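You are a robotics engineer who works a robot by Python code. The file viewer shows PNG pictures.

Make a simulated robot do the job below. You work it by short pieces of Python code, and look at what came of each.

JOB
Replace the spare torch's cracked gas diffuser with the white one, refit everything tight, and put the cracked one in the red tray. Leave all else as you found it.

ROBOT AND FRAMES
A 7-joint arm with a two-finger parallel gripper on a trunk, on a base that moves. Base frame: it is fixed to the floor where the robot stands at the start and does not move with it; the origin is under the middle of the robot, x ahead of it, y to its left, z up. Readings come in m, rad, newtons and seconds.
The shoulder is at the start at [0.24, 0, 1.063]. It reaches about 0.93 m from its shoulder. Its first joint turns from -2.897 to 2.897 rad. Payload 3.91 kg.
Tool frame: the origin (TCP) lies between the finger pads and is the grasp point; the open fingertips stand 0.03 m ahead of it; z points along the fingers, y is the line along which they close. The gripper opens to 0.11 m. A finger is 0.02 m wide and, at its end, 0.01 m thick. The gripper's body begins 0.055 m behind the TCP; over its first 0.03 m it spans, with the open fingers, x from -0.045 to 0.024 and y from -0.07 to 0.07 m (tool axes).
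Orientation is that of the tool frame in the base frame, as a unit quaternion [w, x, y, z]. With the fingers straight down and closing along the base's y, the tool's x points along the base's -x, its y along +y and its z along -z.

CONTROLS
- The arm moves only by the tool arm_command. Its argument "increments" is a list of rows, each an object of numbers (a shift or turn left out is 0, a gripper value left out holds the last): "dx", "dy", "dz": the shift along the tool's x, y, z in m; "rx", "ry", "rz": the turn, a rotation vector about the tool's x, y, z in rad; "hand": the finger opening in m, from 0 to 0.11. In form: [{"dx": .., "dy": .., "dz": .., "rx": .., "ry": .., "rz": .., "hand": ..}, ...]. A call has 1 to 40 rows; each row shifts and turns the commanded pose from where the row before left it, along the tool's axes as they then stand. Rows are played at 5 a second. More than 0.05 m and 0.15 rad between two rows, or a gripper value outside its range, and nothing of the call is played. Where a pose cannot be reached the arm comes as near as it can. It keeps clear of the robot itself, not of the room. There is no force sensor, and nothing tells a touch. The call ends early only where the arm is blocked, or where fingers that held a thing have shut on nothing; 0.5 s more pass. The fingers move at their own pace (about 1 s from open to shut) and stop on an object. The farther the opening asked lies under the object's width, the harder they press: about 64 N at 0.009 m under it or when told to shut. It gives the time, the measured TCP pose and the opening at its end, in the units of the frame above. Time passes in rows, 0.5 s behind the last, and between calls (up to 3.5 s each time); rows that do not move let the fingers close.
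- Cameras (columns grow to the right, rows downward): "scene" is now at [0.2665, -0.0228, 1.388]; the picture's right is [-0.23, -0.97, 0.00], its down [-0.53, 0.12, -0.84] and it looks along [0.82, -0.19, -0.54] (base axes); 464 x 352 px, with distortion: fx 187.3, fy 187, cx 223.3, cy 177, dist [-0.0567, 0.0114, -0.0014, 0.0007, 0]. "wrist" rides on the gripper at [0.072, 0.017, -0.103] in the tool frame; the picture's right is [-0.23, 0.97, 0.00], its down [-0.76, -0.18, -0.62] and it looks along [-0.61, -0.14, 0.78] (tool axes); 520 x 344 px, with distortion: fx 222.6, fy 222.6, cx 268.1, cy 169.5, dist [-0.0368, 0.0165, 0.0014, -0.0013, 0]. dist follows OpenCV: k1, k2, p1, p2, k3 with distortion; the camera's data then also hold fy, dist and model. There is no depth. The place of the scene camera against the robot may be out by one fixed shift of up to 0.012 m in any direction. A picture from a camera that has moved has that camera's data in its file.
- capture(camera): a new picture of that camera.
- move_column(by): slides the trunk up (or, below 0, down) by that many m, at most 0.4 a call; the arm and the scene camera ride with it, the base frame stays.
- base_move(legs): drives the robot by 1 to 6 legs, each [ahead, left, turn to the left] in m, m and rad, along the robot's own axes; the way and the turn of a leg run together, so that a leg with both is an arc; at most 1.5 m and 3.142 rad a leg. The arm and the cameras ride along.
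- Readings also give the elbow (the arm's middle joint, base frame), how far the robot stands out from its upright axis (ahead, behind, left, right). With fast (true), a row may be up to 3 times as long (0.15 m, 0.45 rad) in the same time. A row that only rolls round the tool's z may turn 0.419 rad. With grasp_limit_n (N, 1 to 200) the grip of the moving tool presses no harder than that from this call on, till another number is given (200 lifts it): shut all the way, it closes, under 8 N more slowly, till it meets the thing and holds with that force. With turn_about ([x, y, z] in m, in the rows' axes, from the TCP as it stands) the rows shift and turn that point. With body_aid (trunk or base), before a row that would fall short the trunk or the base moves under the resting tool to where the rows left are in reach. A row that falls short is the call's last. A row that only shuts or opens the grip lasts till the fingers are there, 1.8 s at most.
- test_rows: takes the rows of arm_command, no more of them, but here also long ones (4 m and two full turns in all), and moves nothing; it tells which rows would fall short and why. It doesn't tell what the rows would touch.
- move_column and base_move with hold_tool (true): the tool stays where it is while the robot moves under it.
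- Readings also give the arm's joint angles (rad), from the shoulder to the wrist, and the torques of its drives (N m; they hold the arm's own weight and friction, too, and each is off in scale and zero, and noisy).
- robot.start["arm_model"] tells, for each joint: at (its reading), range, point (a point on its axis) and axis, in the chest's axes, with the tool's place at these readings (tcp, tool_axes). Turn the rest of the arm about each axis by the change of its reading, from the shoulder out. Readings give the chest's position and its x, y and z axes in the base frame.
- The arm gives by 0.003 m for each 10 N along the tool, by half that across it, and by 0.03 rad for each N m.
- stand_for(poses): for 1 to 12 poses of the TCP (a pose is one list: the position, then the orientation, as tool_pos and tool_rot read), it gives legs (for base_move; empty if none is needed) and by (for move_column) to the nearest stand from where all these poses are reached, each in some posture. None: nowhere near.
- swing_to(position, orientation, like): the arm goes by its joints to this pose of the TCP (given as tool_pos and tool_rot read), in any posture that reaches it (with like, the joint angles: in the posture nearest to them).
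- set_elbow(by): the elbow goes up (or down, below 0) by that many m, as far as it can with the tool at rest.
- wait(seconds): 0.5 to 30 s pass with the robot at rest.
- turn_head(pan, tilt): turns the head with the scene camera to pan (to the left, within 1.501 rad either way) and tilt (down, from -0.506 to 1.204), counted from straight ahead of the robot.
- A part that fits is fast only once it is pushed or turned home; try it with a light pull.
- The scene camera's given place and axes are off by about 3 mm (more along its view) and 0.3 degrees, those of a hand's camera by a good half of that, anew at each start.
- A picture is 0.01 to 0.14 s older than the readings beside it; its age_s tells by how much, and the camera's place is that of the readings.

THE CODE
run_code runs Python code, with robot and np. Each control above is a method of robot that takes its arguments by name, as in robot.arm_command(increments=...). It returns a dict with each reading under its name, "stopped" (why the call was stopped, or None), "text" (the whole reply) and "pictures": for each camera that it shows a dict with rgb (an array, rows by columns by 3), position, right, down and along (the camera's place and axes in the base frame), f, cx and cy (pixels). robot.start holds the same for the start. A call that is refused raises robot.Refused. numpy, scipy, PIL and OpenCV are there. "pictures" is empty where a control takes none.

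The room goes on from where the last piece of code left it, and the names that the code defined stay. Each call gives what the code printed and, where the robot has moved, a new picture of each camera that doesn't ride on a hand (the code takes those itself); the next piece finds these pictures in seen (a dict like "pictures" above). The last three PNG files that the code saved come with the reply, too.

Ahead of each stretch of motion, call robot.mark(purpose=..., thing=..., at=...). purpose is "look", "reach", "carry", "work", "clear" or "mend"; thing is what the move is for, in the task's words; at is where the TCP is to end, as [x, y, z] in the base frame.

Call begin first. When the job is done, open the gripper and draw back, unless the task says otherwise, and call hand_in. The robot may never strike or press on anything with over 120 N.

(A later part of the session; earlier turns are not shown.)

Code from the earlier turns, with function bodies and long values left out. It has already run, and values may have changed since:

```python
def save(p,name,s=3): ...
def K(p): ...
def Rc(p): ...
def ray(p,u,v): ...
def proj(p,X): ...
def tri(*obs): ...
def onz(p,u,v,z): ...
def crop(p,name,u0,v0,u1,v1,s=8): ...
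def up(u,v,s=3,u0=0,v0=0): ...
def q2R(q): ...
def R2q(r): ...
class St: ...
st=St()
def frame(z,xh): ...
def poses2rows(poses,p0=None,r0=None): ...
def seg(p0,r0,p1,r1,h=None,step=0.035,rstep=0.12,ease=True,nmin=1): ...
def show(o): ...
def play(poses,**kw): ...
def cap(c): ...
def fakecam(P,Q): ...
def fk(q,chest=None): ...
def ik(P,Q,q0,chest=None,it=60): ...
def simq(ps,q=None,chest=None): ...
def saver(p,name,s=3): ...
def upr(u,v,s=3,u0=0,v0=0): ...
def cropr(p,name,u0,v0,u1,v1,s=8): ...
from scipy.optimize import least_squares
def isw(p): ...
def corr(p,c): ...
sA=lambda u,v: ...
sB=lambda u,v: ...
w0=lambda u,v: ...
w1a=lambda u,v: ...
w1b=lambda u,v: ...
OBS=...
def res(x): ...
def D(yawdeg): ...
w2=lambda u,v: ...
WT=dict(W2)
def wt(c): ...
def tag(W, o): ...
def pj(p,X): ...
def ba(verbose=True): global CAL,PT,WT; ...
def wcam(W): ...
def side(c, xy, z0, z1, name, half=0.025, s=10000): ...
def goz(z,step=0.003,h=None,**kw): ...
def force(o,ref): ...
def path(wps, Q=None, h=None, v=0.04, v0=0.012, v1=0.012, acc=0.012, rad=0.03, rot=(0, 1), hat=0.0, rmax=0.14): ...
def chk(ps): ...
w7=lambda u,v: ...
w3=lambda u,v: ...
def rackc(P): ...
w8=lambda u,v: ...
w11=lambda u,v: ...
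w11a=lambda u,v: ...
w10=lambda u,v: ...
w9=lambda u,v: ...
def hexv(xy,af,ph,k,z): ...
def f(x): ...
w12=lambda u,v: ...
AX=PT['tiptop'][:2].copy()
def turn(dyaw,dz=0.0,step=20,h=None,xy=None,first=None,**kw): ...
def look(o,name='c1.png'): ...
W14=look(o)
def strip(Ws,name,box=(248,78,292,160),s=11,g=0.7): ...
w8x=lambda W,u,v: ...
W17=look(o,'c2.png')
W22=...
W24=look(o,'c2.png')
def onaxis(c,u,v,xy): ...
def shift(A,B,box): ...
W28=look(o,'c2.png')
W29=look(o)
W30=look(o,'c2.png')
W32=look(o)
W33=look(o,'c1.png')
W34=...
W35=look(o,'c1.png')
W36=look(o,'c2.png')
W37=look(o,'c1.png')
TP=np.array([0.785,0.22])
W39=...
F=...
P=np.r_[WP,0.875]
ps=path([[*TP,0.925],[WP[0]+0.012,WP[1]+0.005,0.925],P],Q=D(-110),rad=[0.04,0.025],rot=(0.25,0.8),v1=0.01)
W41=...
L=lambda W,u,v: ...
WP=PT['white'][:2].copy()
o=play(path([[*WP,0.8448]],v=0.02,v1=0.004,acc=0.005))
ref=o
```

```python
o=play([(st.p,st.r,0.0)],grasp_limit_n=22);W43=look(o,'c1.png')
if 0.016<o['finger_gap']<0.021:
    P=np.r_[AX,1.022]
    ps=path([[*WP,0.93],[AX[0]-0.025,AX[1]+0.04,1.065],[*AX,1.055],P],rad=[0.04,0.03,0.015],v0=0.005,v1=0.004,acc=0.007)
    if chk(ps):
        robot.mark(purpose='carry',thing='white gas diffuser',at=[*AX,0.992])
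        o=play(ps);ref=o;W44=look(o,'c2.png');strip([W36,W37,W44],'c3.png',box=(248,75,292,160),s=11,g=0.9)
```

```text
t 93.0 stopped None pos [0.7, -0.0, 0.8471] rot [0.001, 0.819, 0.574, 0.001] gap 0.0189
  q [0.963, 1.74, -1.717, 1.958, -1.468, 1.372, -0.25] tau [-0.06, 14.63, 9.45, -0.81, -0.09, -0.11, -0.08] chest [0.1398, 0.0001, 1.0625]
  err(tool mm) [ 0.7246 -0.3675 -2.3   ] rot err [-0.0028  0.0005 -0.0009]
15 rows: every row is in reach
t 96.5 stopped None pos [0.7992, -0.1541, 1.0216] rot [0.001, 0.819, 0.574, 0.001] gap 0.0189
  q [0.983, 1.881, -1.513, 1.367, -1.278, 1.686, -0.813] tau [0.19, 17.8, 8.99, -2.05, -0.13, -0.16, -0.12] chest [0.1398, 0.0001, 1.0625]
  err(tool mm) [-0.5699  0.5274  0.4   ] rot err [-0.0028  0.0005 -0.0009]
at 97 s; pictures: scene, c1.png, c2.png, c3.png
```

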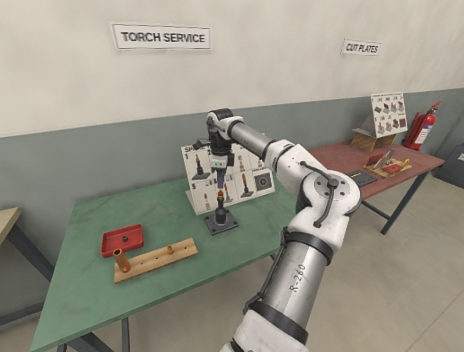

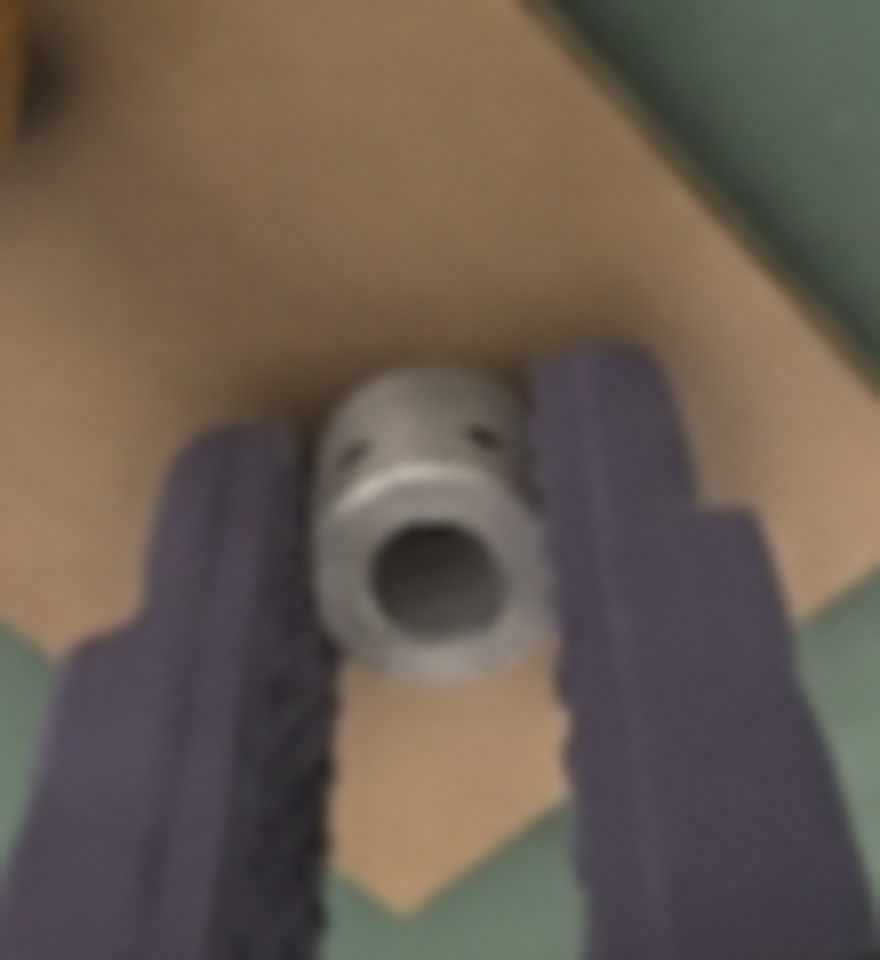

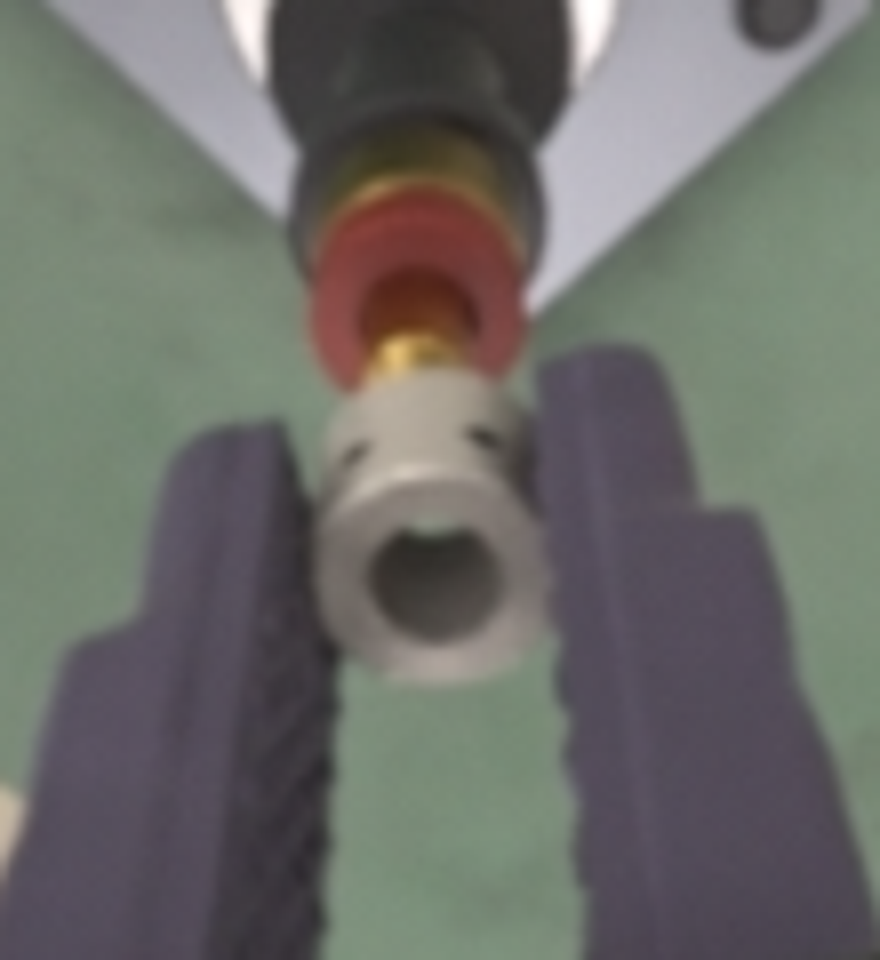

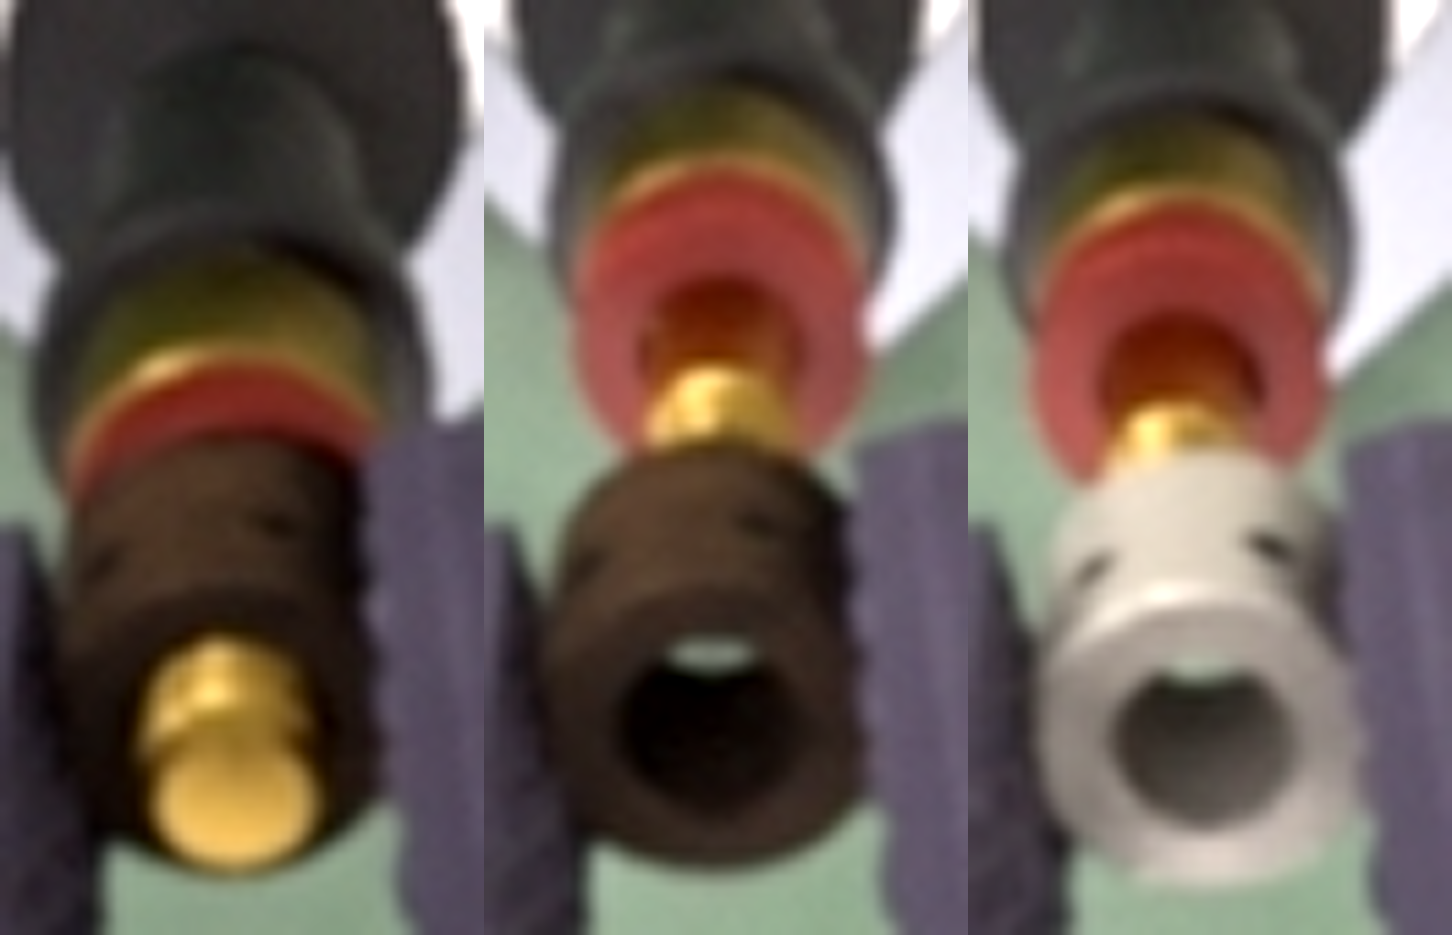

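```python
from scipy.ndimage import map_coordinates as mc
def circfit(W,zt,r0,angs,chan,sign,c0=(0,0),span=0.002,fixr=False):
    im=np.asarray(W['rgb']).astype(float);I=chan(im);c=np.array(c0,float);r=r0;a=np.radians(angs);e=np.stack([np.cos(a),np.sin(a)],1)
    for it in range(4):
        rr=r+np.linspace(-span,span,81);X=c+e[:,None,:]*rr[None,:,None];uv=pj(WT,np.concatenate([X,np.full(X.shape[:2]+(1,),zt)],-1))
        g=sign*np.gradient(mc(I,[uv[...,1],uv[...,0]],order=3),axis=1);w=np.clip(g-0.5*g.max(1,keepdims=True),0,None);re=(w*rr).sum(1)/(w.sum(1)+1e-12)
        pts=c+e*re[:,None]
        s=least_squares(lambda x:(np.linalg.norm(pts-x[:2],axis=1)-(r0 if fixr else x[2]))*1e3,np.r_[c,r],loss='soft_l1',f_scale=0.15,x_scale=1e-3);c=s.x[:2];r=r0 if fixr else s.x[2]
    return np.round(np.r_[c*1e3,r*1e3,s.fun.std()],2)
red=lambda im:(im[...,0]-im[...,1])/(im[...,0]+im[...,1]+20);lum=lambda im:im.mean(-1)
def ringpos(W): return circfit(W,W['P'][2]-0.949,0.0103,np.linspace(-45,70,24),red,-1,fixr=True)
for n,W in dict(W14=W14,W17=W17,W22=W22,W24=W24,W34=W34,W35=W35,W36=W36,W37=W37,W44=W44).items():
    print(n,ringpos(W),(W['Q'].inv().apply(np.r_[AX,0.949]-W['P'])*1e3).round(2))
print('stud W36',circfit(W36,W36['P'][2]-0.982,0.0045,np.linspace(110,280,20),lum,-1,span=0.0015))
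print('stud W35',circfit(W35,W35['P'][2]-0.982,0.0045,np.linspace(110,280,20),lum,-1,span=0.0015))
print('stud W34',circfit(W34,W34['P'][2]-0.982,0.0045,np.linspace(0,340,20),lum,-1,c0=(0.0015,-0.001),span=0.0015))
print('old bore',circfit(W39,0.016,0.0053,np.linspace(0,340,20),lum,1,span=0.0015))
print('white bore',circfit(W43,0.0171,0.0053,np.linspace(0,340,20),lum,1,span=0.0015),circfit(W44,0.0171,0.0053,np.linspace(60,330,20),lum,1,span=0.0015))
for W in(W37,W44):print('ring top',circfit(W,W['P'][2]-0.957,0.0105,np.r_[np.linspace(85,135,10),np.linspace(-115,-65,10)],red,-1))
```

```text
W14 [-0.6  -0.63 10.3   0.15] [-1.   -0.24 78.66]
W17 [-1.03 -0.72 10.3   0.29] [-1.23 -0.36 80.74]
W22 [-0.62 -0.54 10.3   0.27] [-0.47 -0.14 63.68]
W24 [-1.24 -0.24 10.3   0.13] [-0.93 -0.36 64.55]
W34 [ 2.28 -0.81 10.3   0.21] [ 1.91 -0.95 82.87]
W35 [ 0.79  0.41 10.3   0.18] [ 0.69 -0.23 42.68]
W36 [ 0.96  0.41 10.3   0.17] [ 0.9  -0.27 42.28]
W37 [ 1.21  0.57 10.3   0.22] [ 0.94  1.38 76.72]
W44 [ 0.68 -1.67 10.3   0.2 ] [ 0.54 -1.28 72.58]
stud W36 [0.96 0.11 4.38 0.12]
stud W35 [0.83 0.21 4.44 0.08]
stud W34 [ 1.72 -0.93  4.21  0.13]
old bore [ 1.04 -0.42  5.38  0.2 ]
white bore [-0.83 -0.03  5.35  0.23] [-0.98 -0.23  5.3   0.19]
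ring top [ 1.    0.47 10.64  0.17]
ring top [ 0.55 -1.65 10.56  0.12]
at 97 s; pictures: none, as the robot has not moved
```

```python
BORE=np.array([-0.9,-0.1]);RO=np.array([0,-0.2])
def off(W): return ringpos(W)[:2]+RO-BORE
d=st.r.apply(np.r_[off(W44)*1e-3,0]);print(off(W44),d)
o=play(seg(st.p,st.r,st.p+d*0.85+[0,0,-0.003],st.r,nmin=2));W45=look(o);print(off(W45),force(o,ref))
```

```text
[ 1.58 -1.77] [-0.0011  0.0021  0.    ]
t 97.2 stopped None pos [0.7973, -0.1515, 1.0191] rot [0.001, 0.819, 0.574, 0.001] gap 0.0189
  q [0.99, 1.88, -1.513, 1.381, -1.278, 1.681, -0.805] tau [-0.01, 17.92, 9.19, -1.87, -0.11, -0.12, -0.07] chest [0.1398, 0.0001, 1.0625]
  err(tool mm) [-0.1195 -0.6428 -0.1   ] rot err [-0.0028  0.0005 -0.0009]
[1.   0.95] [-0.46  0.58  0.27 -0.1  -0.05 -0.05]
at 97 s; pictures: scene, c1.png
```

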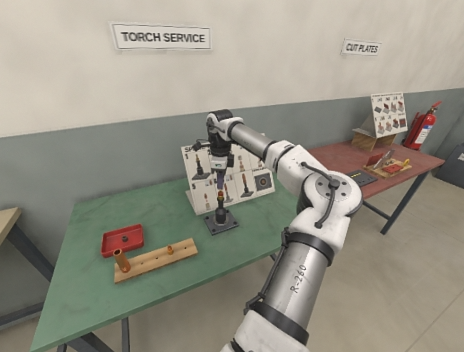

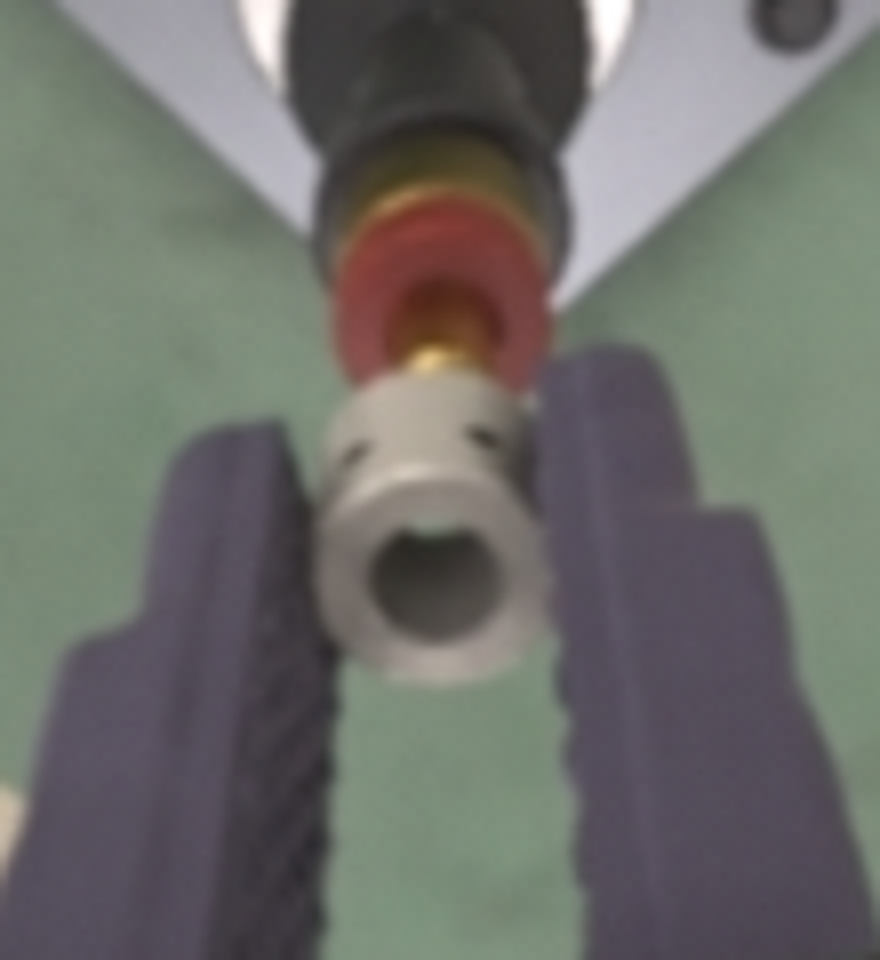

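```python
d=st.r.apply(np.r_[off(W45)*1e-3,0])
p=st.p+d*0.7
o=play([(p+[0,0,-0.001],st.r,None),(p+[0,0,-0.003],st.r,None),(p+[0,0,-0.0055],st.r,None)]);W46=look(o);print(off(W46),force(o,ref))
```

```text
t 98.0 stopped None pos [0.7994, -0.1525, 1.0129] rot [0.001, 0.819, 0.574, 0.001] gap 0.0189
  q [0.986, 1.873, -1.52, 1.381, -1.283, 1.676, -0.805] tau [-0.35, 18.1, 9.07, -1.74, -0.15, -0.2, -0.08] chest [0.1399, 0.0001, 1.0625]
  err(tool mm) [-1.041   1.0076  0.6   ] rot err [-0.0028  0.0005 -0.0009]
[ 0.06 -0.44] [-0.03  1.04  0.09 -0.21 -0.04 -0.04]
at 98 s; pictures: scene, c1.png
```

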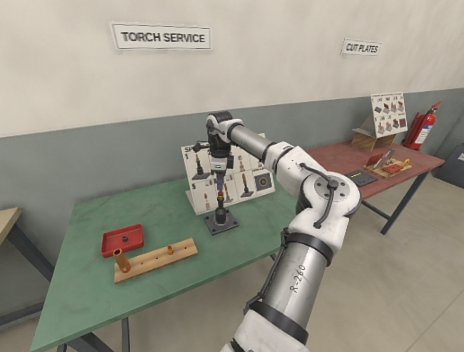

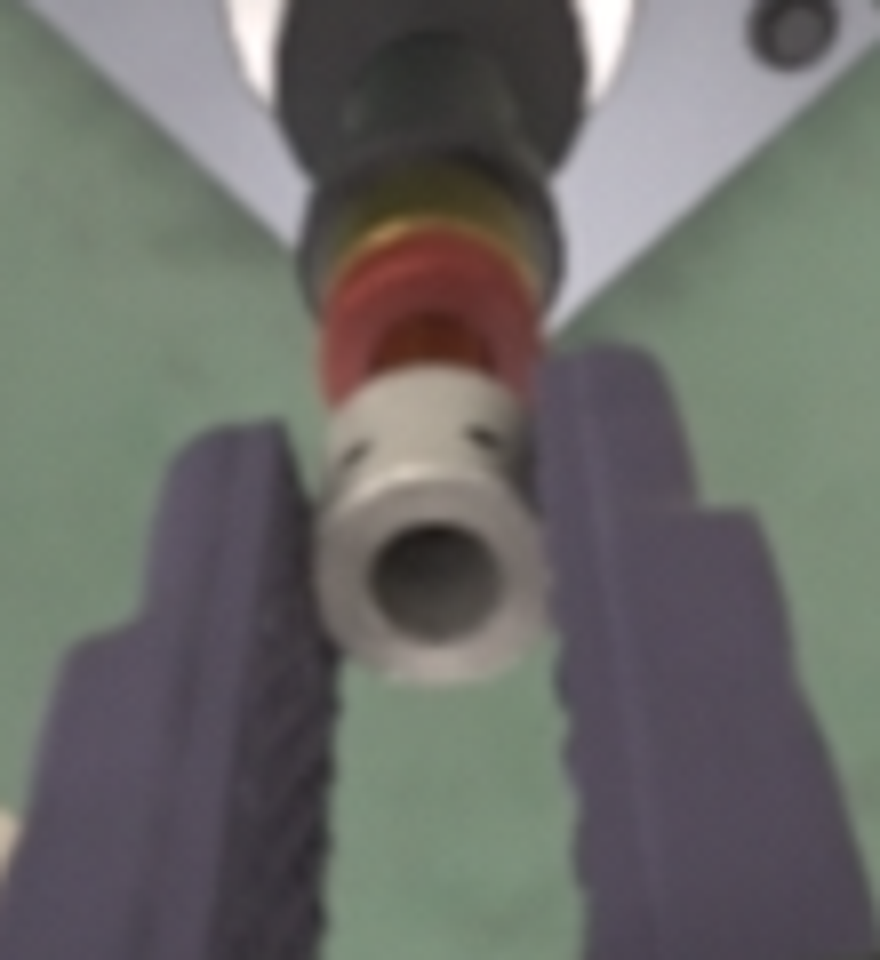

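```python
print(st.p)
o=play(seg(st.p,st.r,[0.7988,-0.1521,1.003],st.r,step=0.004,ease=False));F=force(o,ref);print(F)
if F[2]>-4:
    o=goz(0.9895,step=0.0035);print(force(o,ref))
W47=look(o);print(off(W47))
```

```text
[ 0.7988 -0.1512  1.0135]
t 99.0 stopped None pos [0.7987, -0.1527, 1.0027] rot [0.001, 0.818, 0.575, 0.001] gap 0.0189
  q [0.993, 1.861, -1.529, 1.398, -1.293, 1.658, -0.799] tau [0.39, 17.97, 9.2, -1.52, -0.07, 0.08, -0.01] chest [0.14, 0.0001, 1.0625]
  err(tool mm) [-0.598   0.1112  0.3   ] rot err [-0.0028  0.0005 -0.0037]
[-2.79  0.77  0.22 -0.18 -0.31 -0.11]
t 99.9 stopped None pos [0.7981, -0.1537, 0.9932] rot [0.002, 0.819, 0.573, 0.001] gap 0.0189
  q [0.997, 1.847, -1.538, 1.414, -1.306, 1.641, -0.791] tau [0.09, 15.71, 7.48, -0.35, 0.29, 0.34, 0.01] chest [0.1398, 0.0001, 1.0626]
  err(tool mm) [-1.7429 -0.1106 -3.7   ] rot err [-0.0044 -0.0007  0.0008]
[-5.12  2.03 -4.65 -0.21 -0.41 -0.13]
[0.16 0.15]
at 100 s; pictures: scene, c1.png
```

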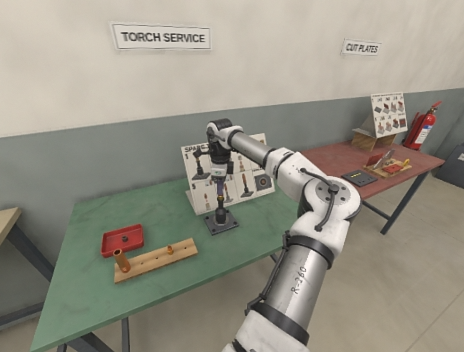

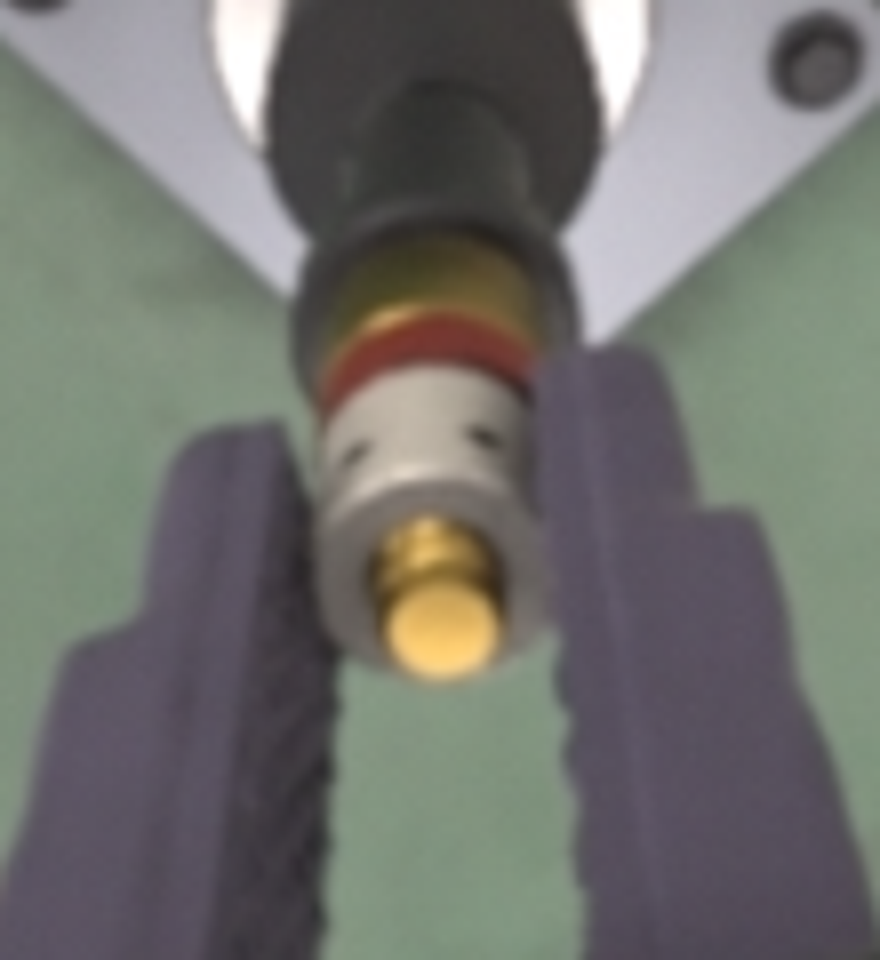

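```python
robot.mark(purpose='clear',thing='white gas diffuser',at=[*AX,1.04])
o=play([(np.r_[0.7989,-0.1528,0.992],st.r,None),(np.r_[0.7989,-0.1528,0.992],st.r,0.036)]);W48=look(o,'c1.png')
X=tri((wcam(W41),*up(582,226)),(wcam(W33),*up(440,812,8,215,70)));print(X)
HP2=np.array([0.6877,0.0510]);P=np.r_[HP2,0.8455]
ps=path([[*AX,1.05],[*HP2,0.94],P],Q=D(-78.5),rad=[0.022,0.04],rot=(0.15,0.75),v0=0.01,v1=0.004,acc=0.008)
if chk(ps):
    robot.mark(purpose='reach',thing='tip holder with contact tip',at=P.tolist())
    o=play(ps);st.yaw=-78.5;ref=o;W49=look(o,'c2.png');print('shift',shift(W32,W49,(263,150,277,174)),shift(W33,W49,(256,120,284,174)),ringpos(W29))
```

```text
t 100.8 stopped None pos [0.7982, -0.1536, 0.9931] rot [-0.002, 0.819, 0.573, -0.001] gap 0.0358
  q [0.991, 1.847, -1.539, 1.403, -1.3, 1.648, -0.794] tau [-0.27, 17.95, 9.32, -1.99, -0.05, -0.06, -0.07] chest [0.1398, 0.0001, 1.0625]
  err(tool mm) [-0.9912 -0.3842 -1.1   ] rot err [0.0044 0.0007 0.0008]
(array([0.6876, 0.0505, 0.8542]), [0.0003, 0.0003])
15 rows: every row is in reach
t 104.2 stopped None pos [0.6886, 0.0507, 0.8448] rot [-0.002, 0.635, 0.773, 0.002] gap 0.0358
  q [0.873, 1.703, -1.688, 1.99, -1.492, 1.408, -0.665] tau [0.04, 14.36, 9.37, -0.74, -0.12, -0.15, -0.11] chest [0.1398, 0.0001, 1.0625]
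  err(tool mm) [-0.4734  0.8221  0.7   ] rot err [-0.0006  0.0056  0.0053]
shift [-0.8964 -1.0462] [-0.7897 -2.6107] [-1.7  -0.38 10.3   0.16]
at 104 s; pictures: scene, c1.png, c2.png
```

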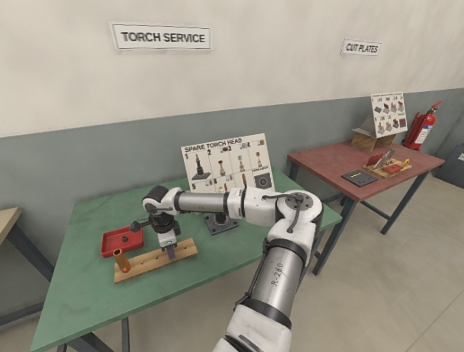

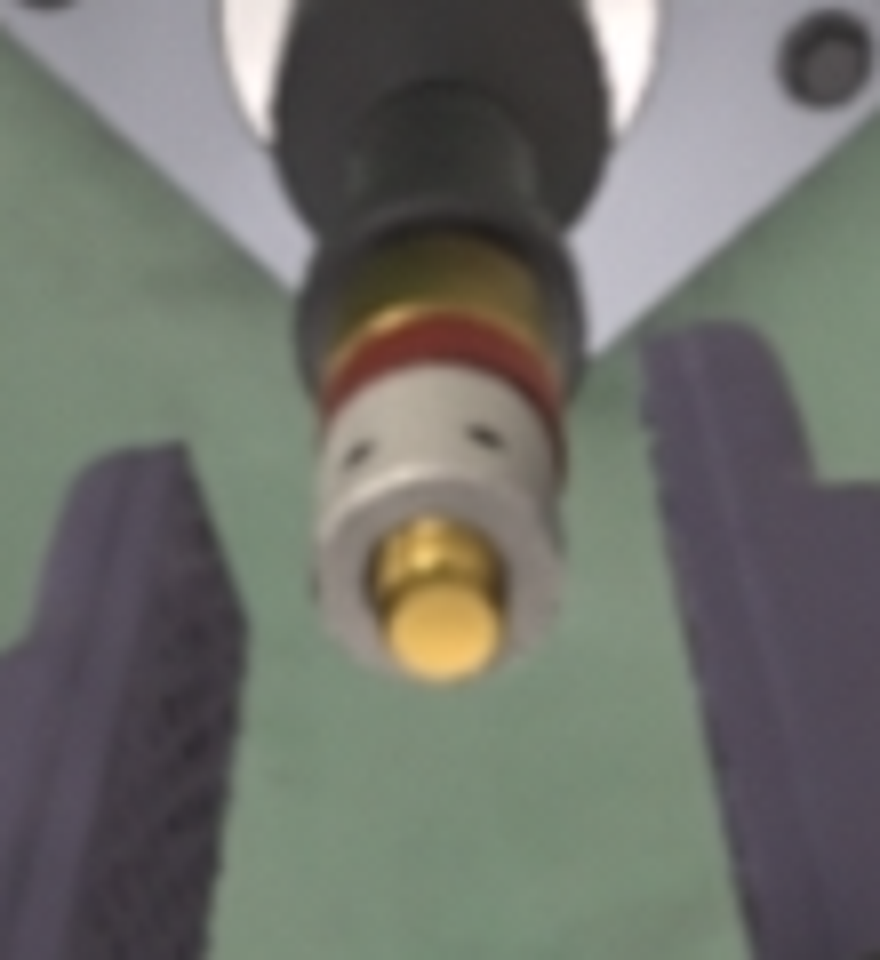

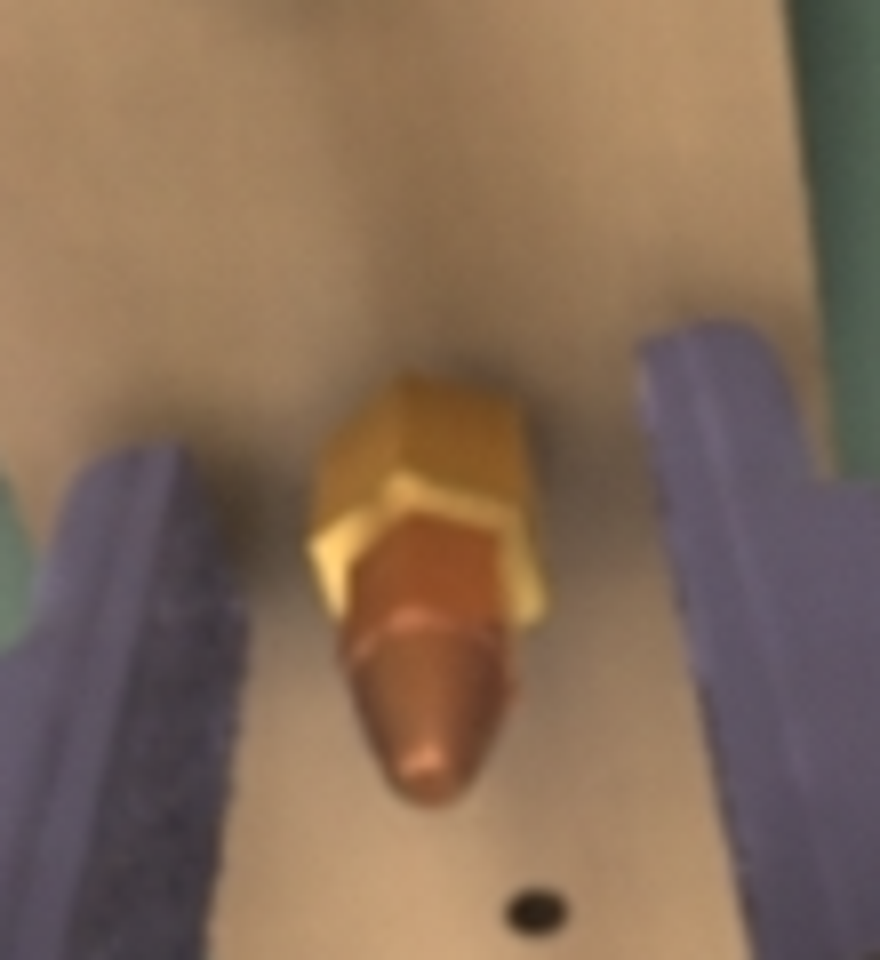

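```python
print(onz(wcam(W49),*up(536,912,8,215,70),0.8107),PT['white'])
crop(W49,'c1.png',255,160,315,205,16);crop(cap('scene'),'c2.png',150,215,215,270,14)
```

```text
[ 0.6977 -0.0009  0.8107] [ 0.7001 -0.0008  0.8274]
at 104 s; pictures: c1.png, c2.png
```

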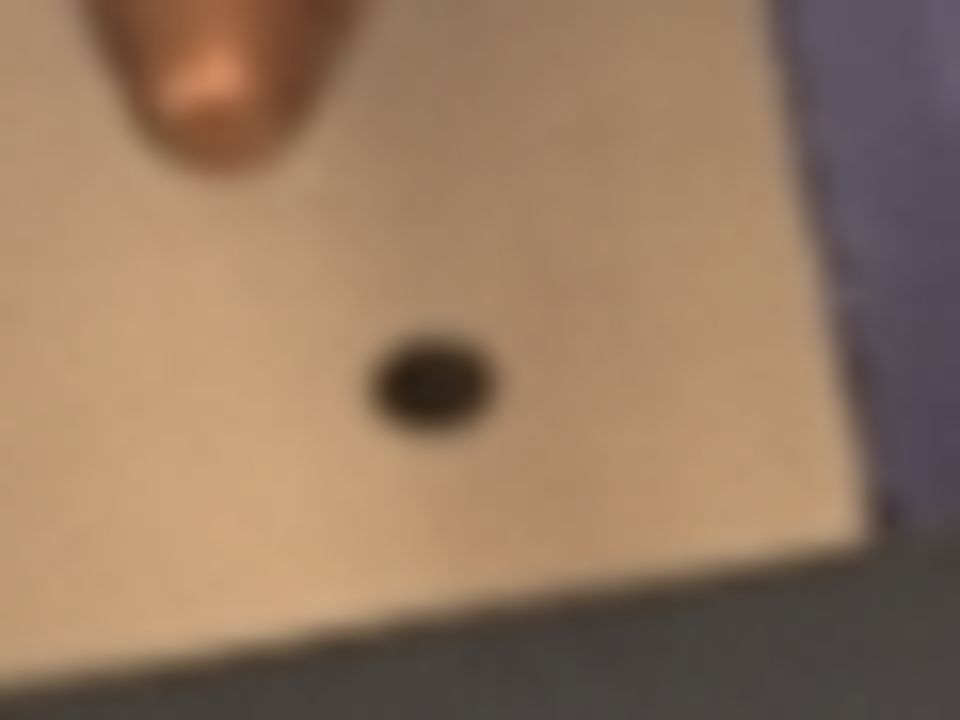

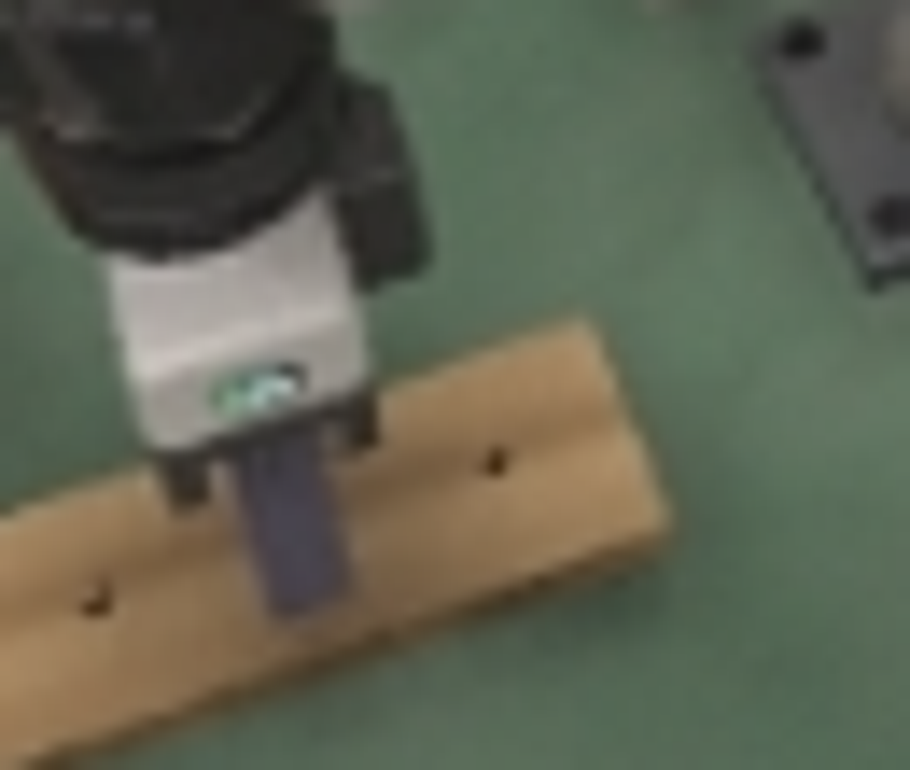

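```python
o=play([(st.p,st.r,0.0)],grasp_limit_n=200);W50=look(o,'c1.png');print(force(o,ref),W49['P'],W50['P'],W32['P'])
if 0.015<o['finger_gap']<0.018:
    P=np.r_[AX,1.0215]
    ps=path([[*HP2,0.93],[AX[0]-0.02,AX[1]+0.04,1.065],[*AX,1.055],P],Q=D(8),rot=(0.15,0.85),rad=[0.04,0.03,0.015],v0=0.006,v1=0.004,acc=0.007)
    if chk(ps):
        robot.mark(purpose='carry',thing='tip holder with contact tip',at=[*AX,1.016])
        o=play(ps);st.yaw=8;ref=o;W51=look(o,'c2.png');strip([W28,W30,W51],'c3.png',box=(248,80,292,180),s=10)
        print('ring',ringpos(W28),ringpos(W51),'holder shift',shift(W28,W51,(259,126,277,150)),'tip',shift(W28,W51,(263,150,277,174)))
```

```text
t 105.2 stopped None pos [0.6886, 0.0506, 0.8447] rot [-0.002, 0.635, 0.773, 0.002] gap 0.0165
  q [0.873, 1.703, -1.688, 1.99, -1.492, 1.408, -0.665] tau [-0.33, 14.51, 9.47, -0.44, -0.12, -0.16, -0.07] chest [0.1398, 0.0001, 1.0625]
  err(tool mm) [-0.5714  0.8022  0.8   ] rot err [-0.0006  0.0056  0.0053]
[-0.62  0.77  0.23 -0.15 -0.13 -0.04] [0.689  0.0503 0.8453] [0.6891 0.0502 0.8452] [0.6877 0.0521 0.8464]
19 rows: every row is in reach
t 109.4 stopped None pos [0.7987, -0.1543, 1.0202] rot [0.002, -0.067, 0.998, 0.0] gap 0.0165
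  q [0.977, 1.799, -1.415, 1.37, -1.374, 1.763, -2.845] tau [-0.69, 17.95, 9.0, -1.33, -0.18, -0.17, -0.04] chest [0.1398, 0.0001, 1.0628]
  err(tool mm) [ 0.3248 -0.8793  1.3   ] rot err [ 0.0003 -0.004   0.0056]
ring [-1.68 -0.37 10.3   0.18] [-0.25  0.95 10.3   0.33] holder shift [-0.3386 -1.0877] tip [ 0.0692 -0.9405]
at 109 s; pictures: scene, c1.png, c2.png, c3.png
```

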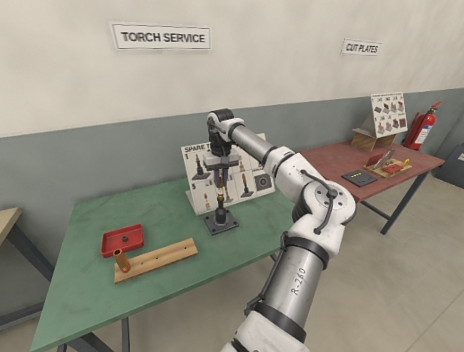

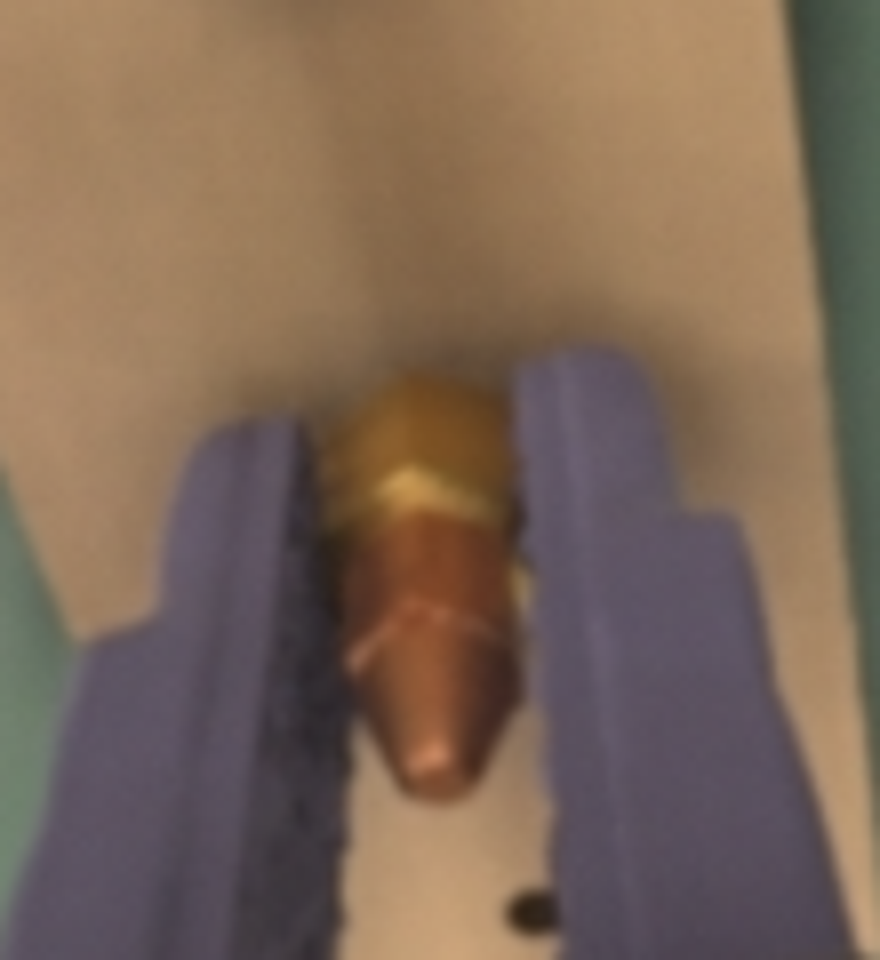

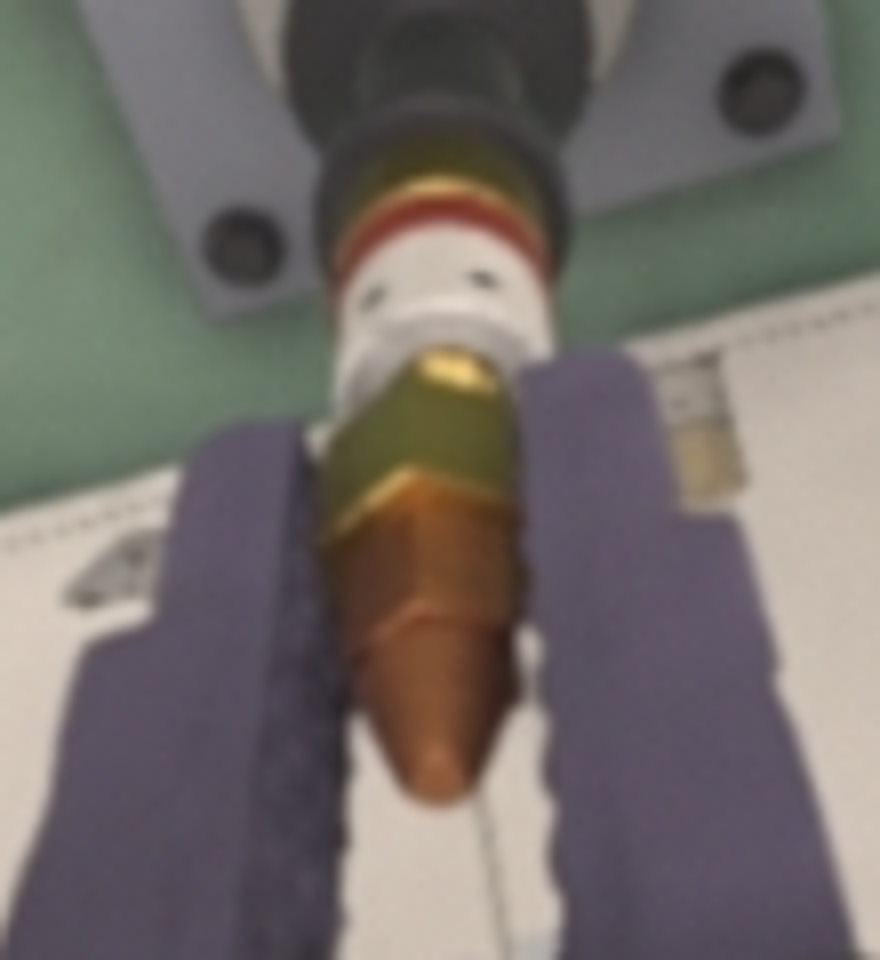

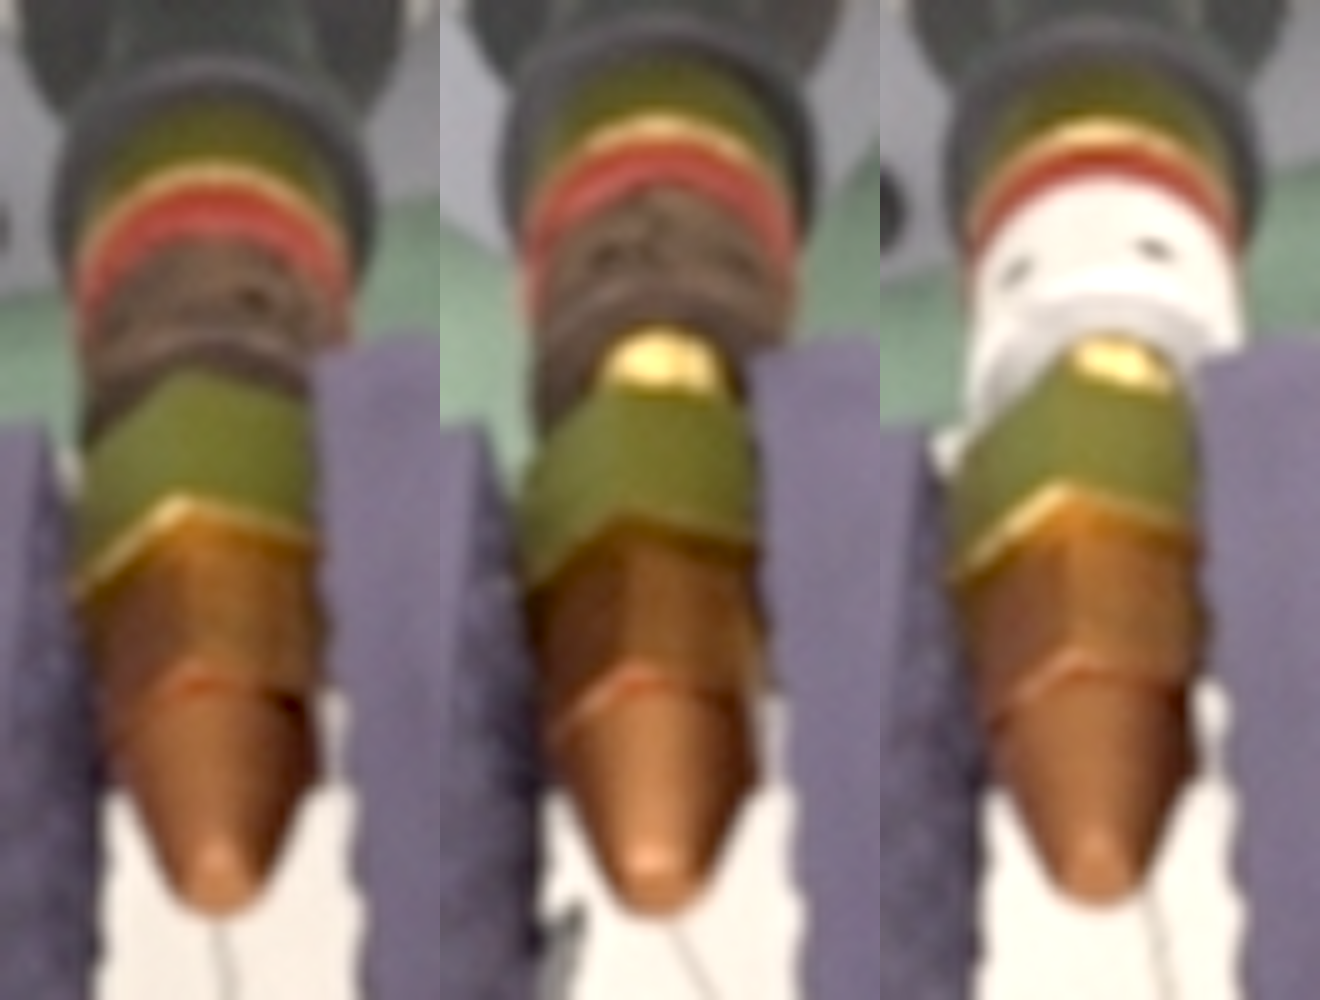

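```python
p=st.p+st.r.apply([0.0002,0.0006,0])
o=play([(np.r_[p[:2],z],st.r,None) for z in(1.0195,1.0175,1.016,1.0145)]);W52=look(o);print(ringpos(W52),force(o,ref))
```

```text
t 110.4 stopped None pos [0.7982, -0.1526, 1.0165] rot [0.002, -0.066, 0.998, 0.001] gap 0.0165
  q [0.979, 1.794, -1.417, 1.381, -1.377, 1.756, -2.838] tau [-0.05, 16.04, 7.55, -0.08, 0.45, 0.4, -0.14] chest [0.1399, 0.0, 1.0629]
  err(tool mm) [ 0.3834  0.2738 -2.    ] rot err [-0.0017 -0.0041  0.0076]
[ 0.06 -0.78 10.3   0.26] [-5.87  0.62 -4.25  0.18 -0.41  0.1 ]
at 110 s; pictures: scene, c1.png
```

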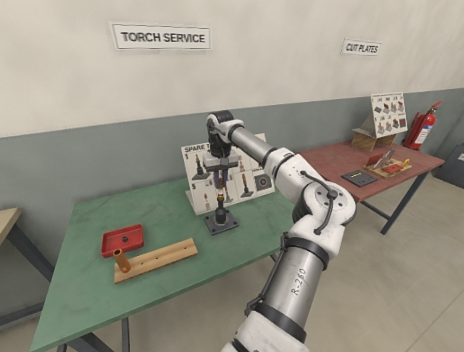

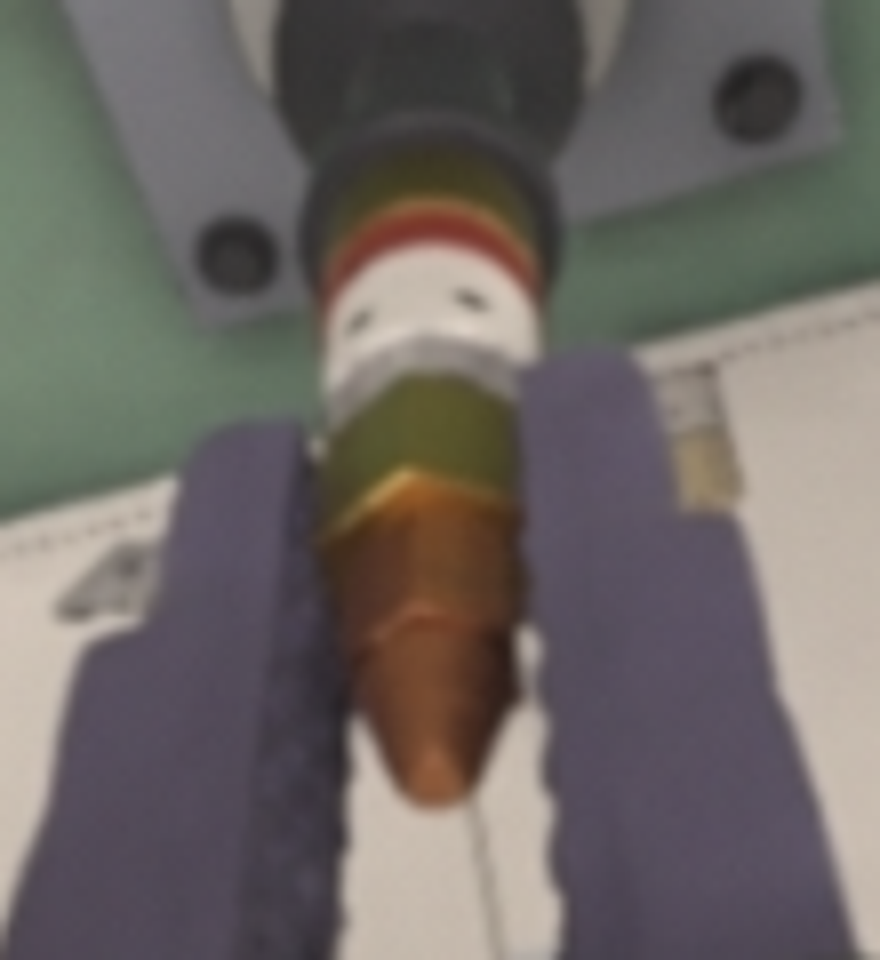

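```python
robot.mark(purpose='work',thing='tip holder',at=[*AX,1.015])
o=turn(-100,-0.001,step=17,xy=AX+[-0.0002,0.0002],first=8);print(force(o,ref));W53=look(o,'c1.png');print(ringpos(W53))
if abs(o['joint torques'][6])<0.3:
    o=turn(-220,-0.0009,step=22,xy=AX);print(force(o,ref));W54=look(o,'c2.png');print(ringpos(W54))
    z0=o['tool_pos'][2]
    o=goz(z0+0.0035,step=0.0035);print(force(o,ref));W55=look(o,'c3.png');print('ring',shift(W54,W55,(258,92,282,106)))
```

```text
t 112.2 stopped None pos [0.7981, -0.1525, 1.0161] rot [0.003, 0.719, 0.695, 0.0] gap 0.0162
  q [0.988, 1.876, -1.517, 1.382, -1.285, 1.676, -1.119] tau [0.67, 14.95, 5.14, -0.76, 0.21, 0.75, -0.01] chest [0.1396, 0.0002, 1.0629]
  err(tool mm) [ 0.6628 -0.6228 -2.6   ] rot err [-0.0043 -0.0042 -0.001 ]
  yaw -92
[-2.94 -1.71 -7.27  0.27  0.39 -0.03]
[-0.11 -0.32 10.3   0.27]
t 114.8 stopped None pos [0.7991, -0.1528, 1.0146] rot [0.003, -0.408, 0.913, -0.002] gap 0.0162
  q [0.988, 1.974, -1.639, 1.384, -1.166, 1.578, 2.688] tau [1.1, 15.16, 6.16, -1.32, -0.04, 0.39, 0.0] chest [0.1398, 0.0002, 1.063]
  err(tool mm) [-0.5684  0.2417 -2.    ] rot err [ 0.0061 -0.0039 -0.0028]
  yaw -312
[-1.04 -2.99 -5.36  0.5   0.34 -0.04]
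[ 0.05 -0.23 10.3   0.25]
t 115.4 stopped None pos [0.7992, -0.1528, 1.0146] rot [0.003, -0.406, 0.914, -0.001] gap 0.0162
  q [0.988, 1.974, -1.639, 1.384, -1.164, 1.58, 2.686] tau [1.71, 20.26, 9.7, -3.85, -0.5, 0.22, -0.09] chest [0.14, 0.0002, 1.0628]
  err(tool mm) [-0.6353  0.1674  3.5   ] rot err [ 0.0043 -0.0047  0.0017]
[ 1.47 -5.07  6.05  0.56  0.53  0.05]
ring [-0.054   0.0395]
at 115 s; pictures: scene, c1.png, c2.png, c3.png
```

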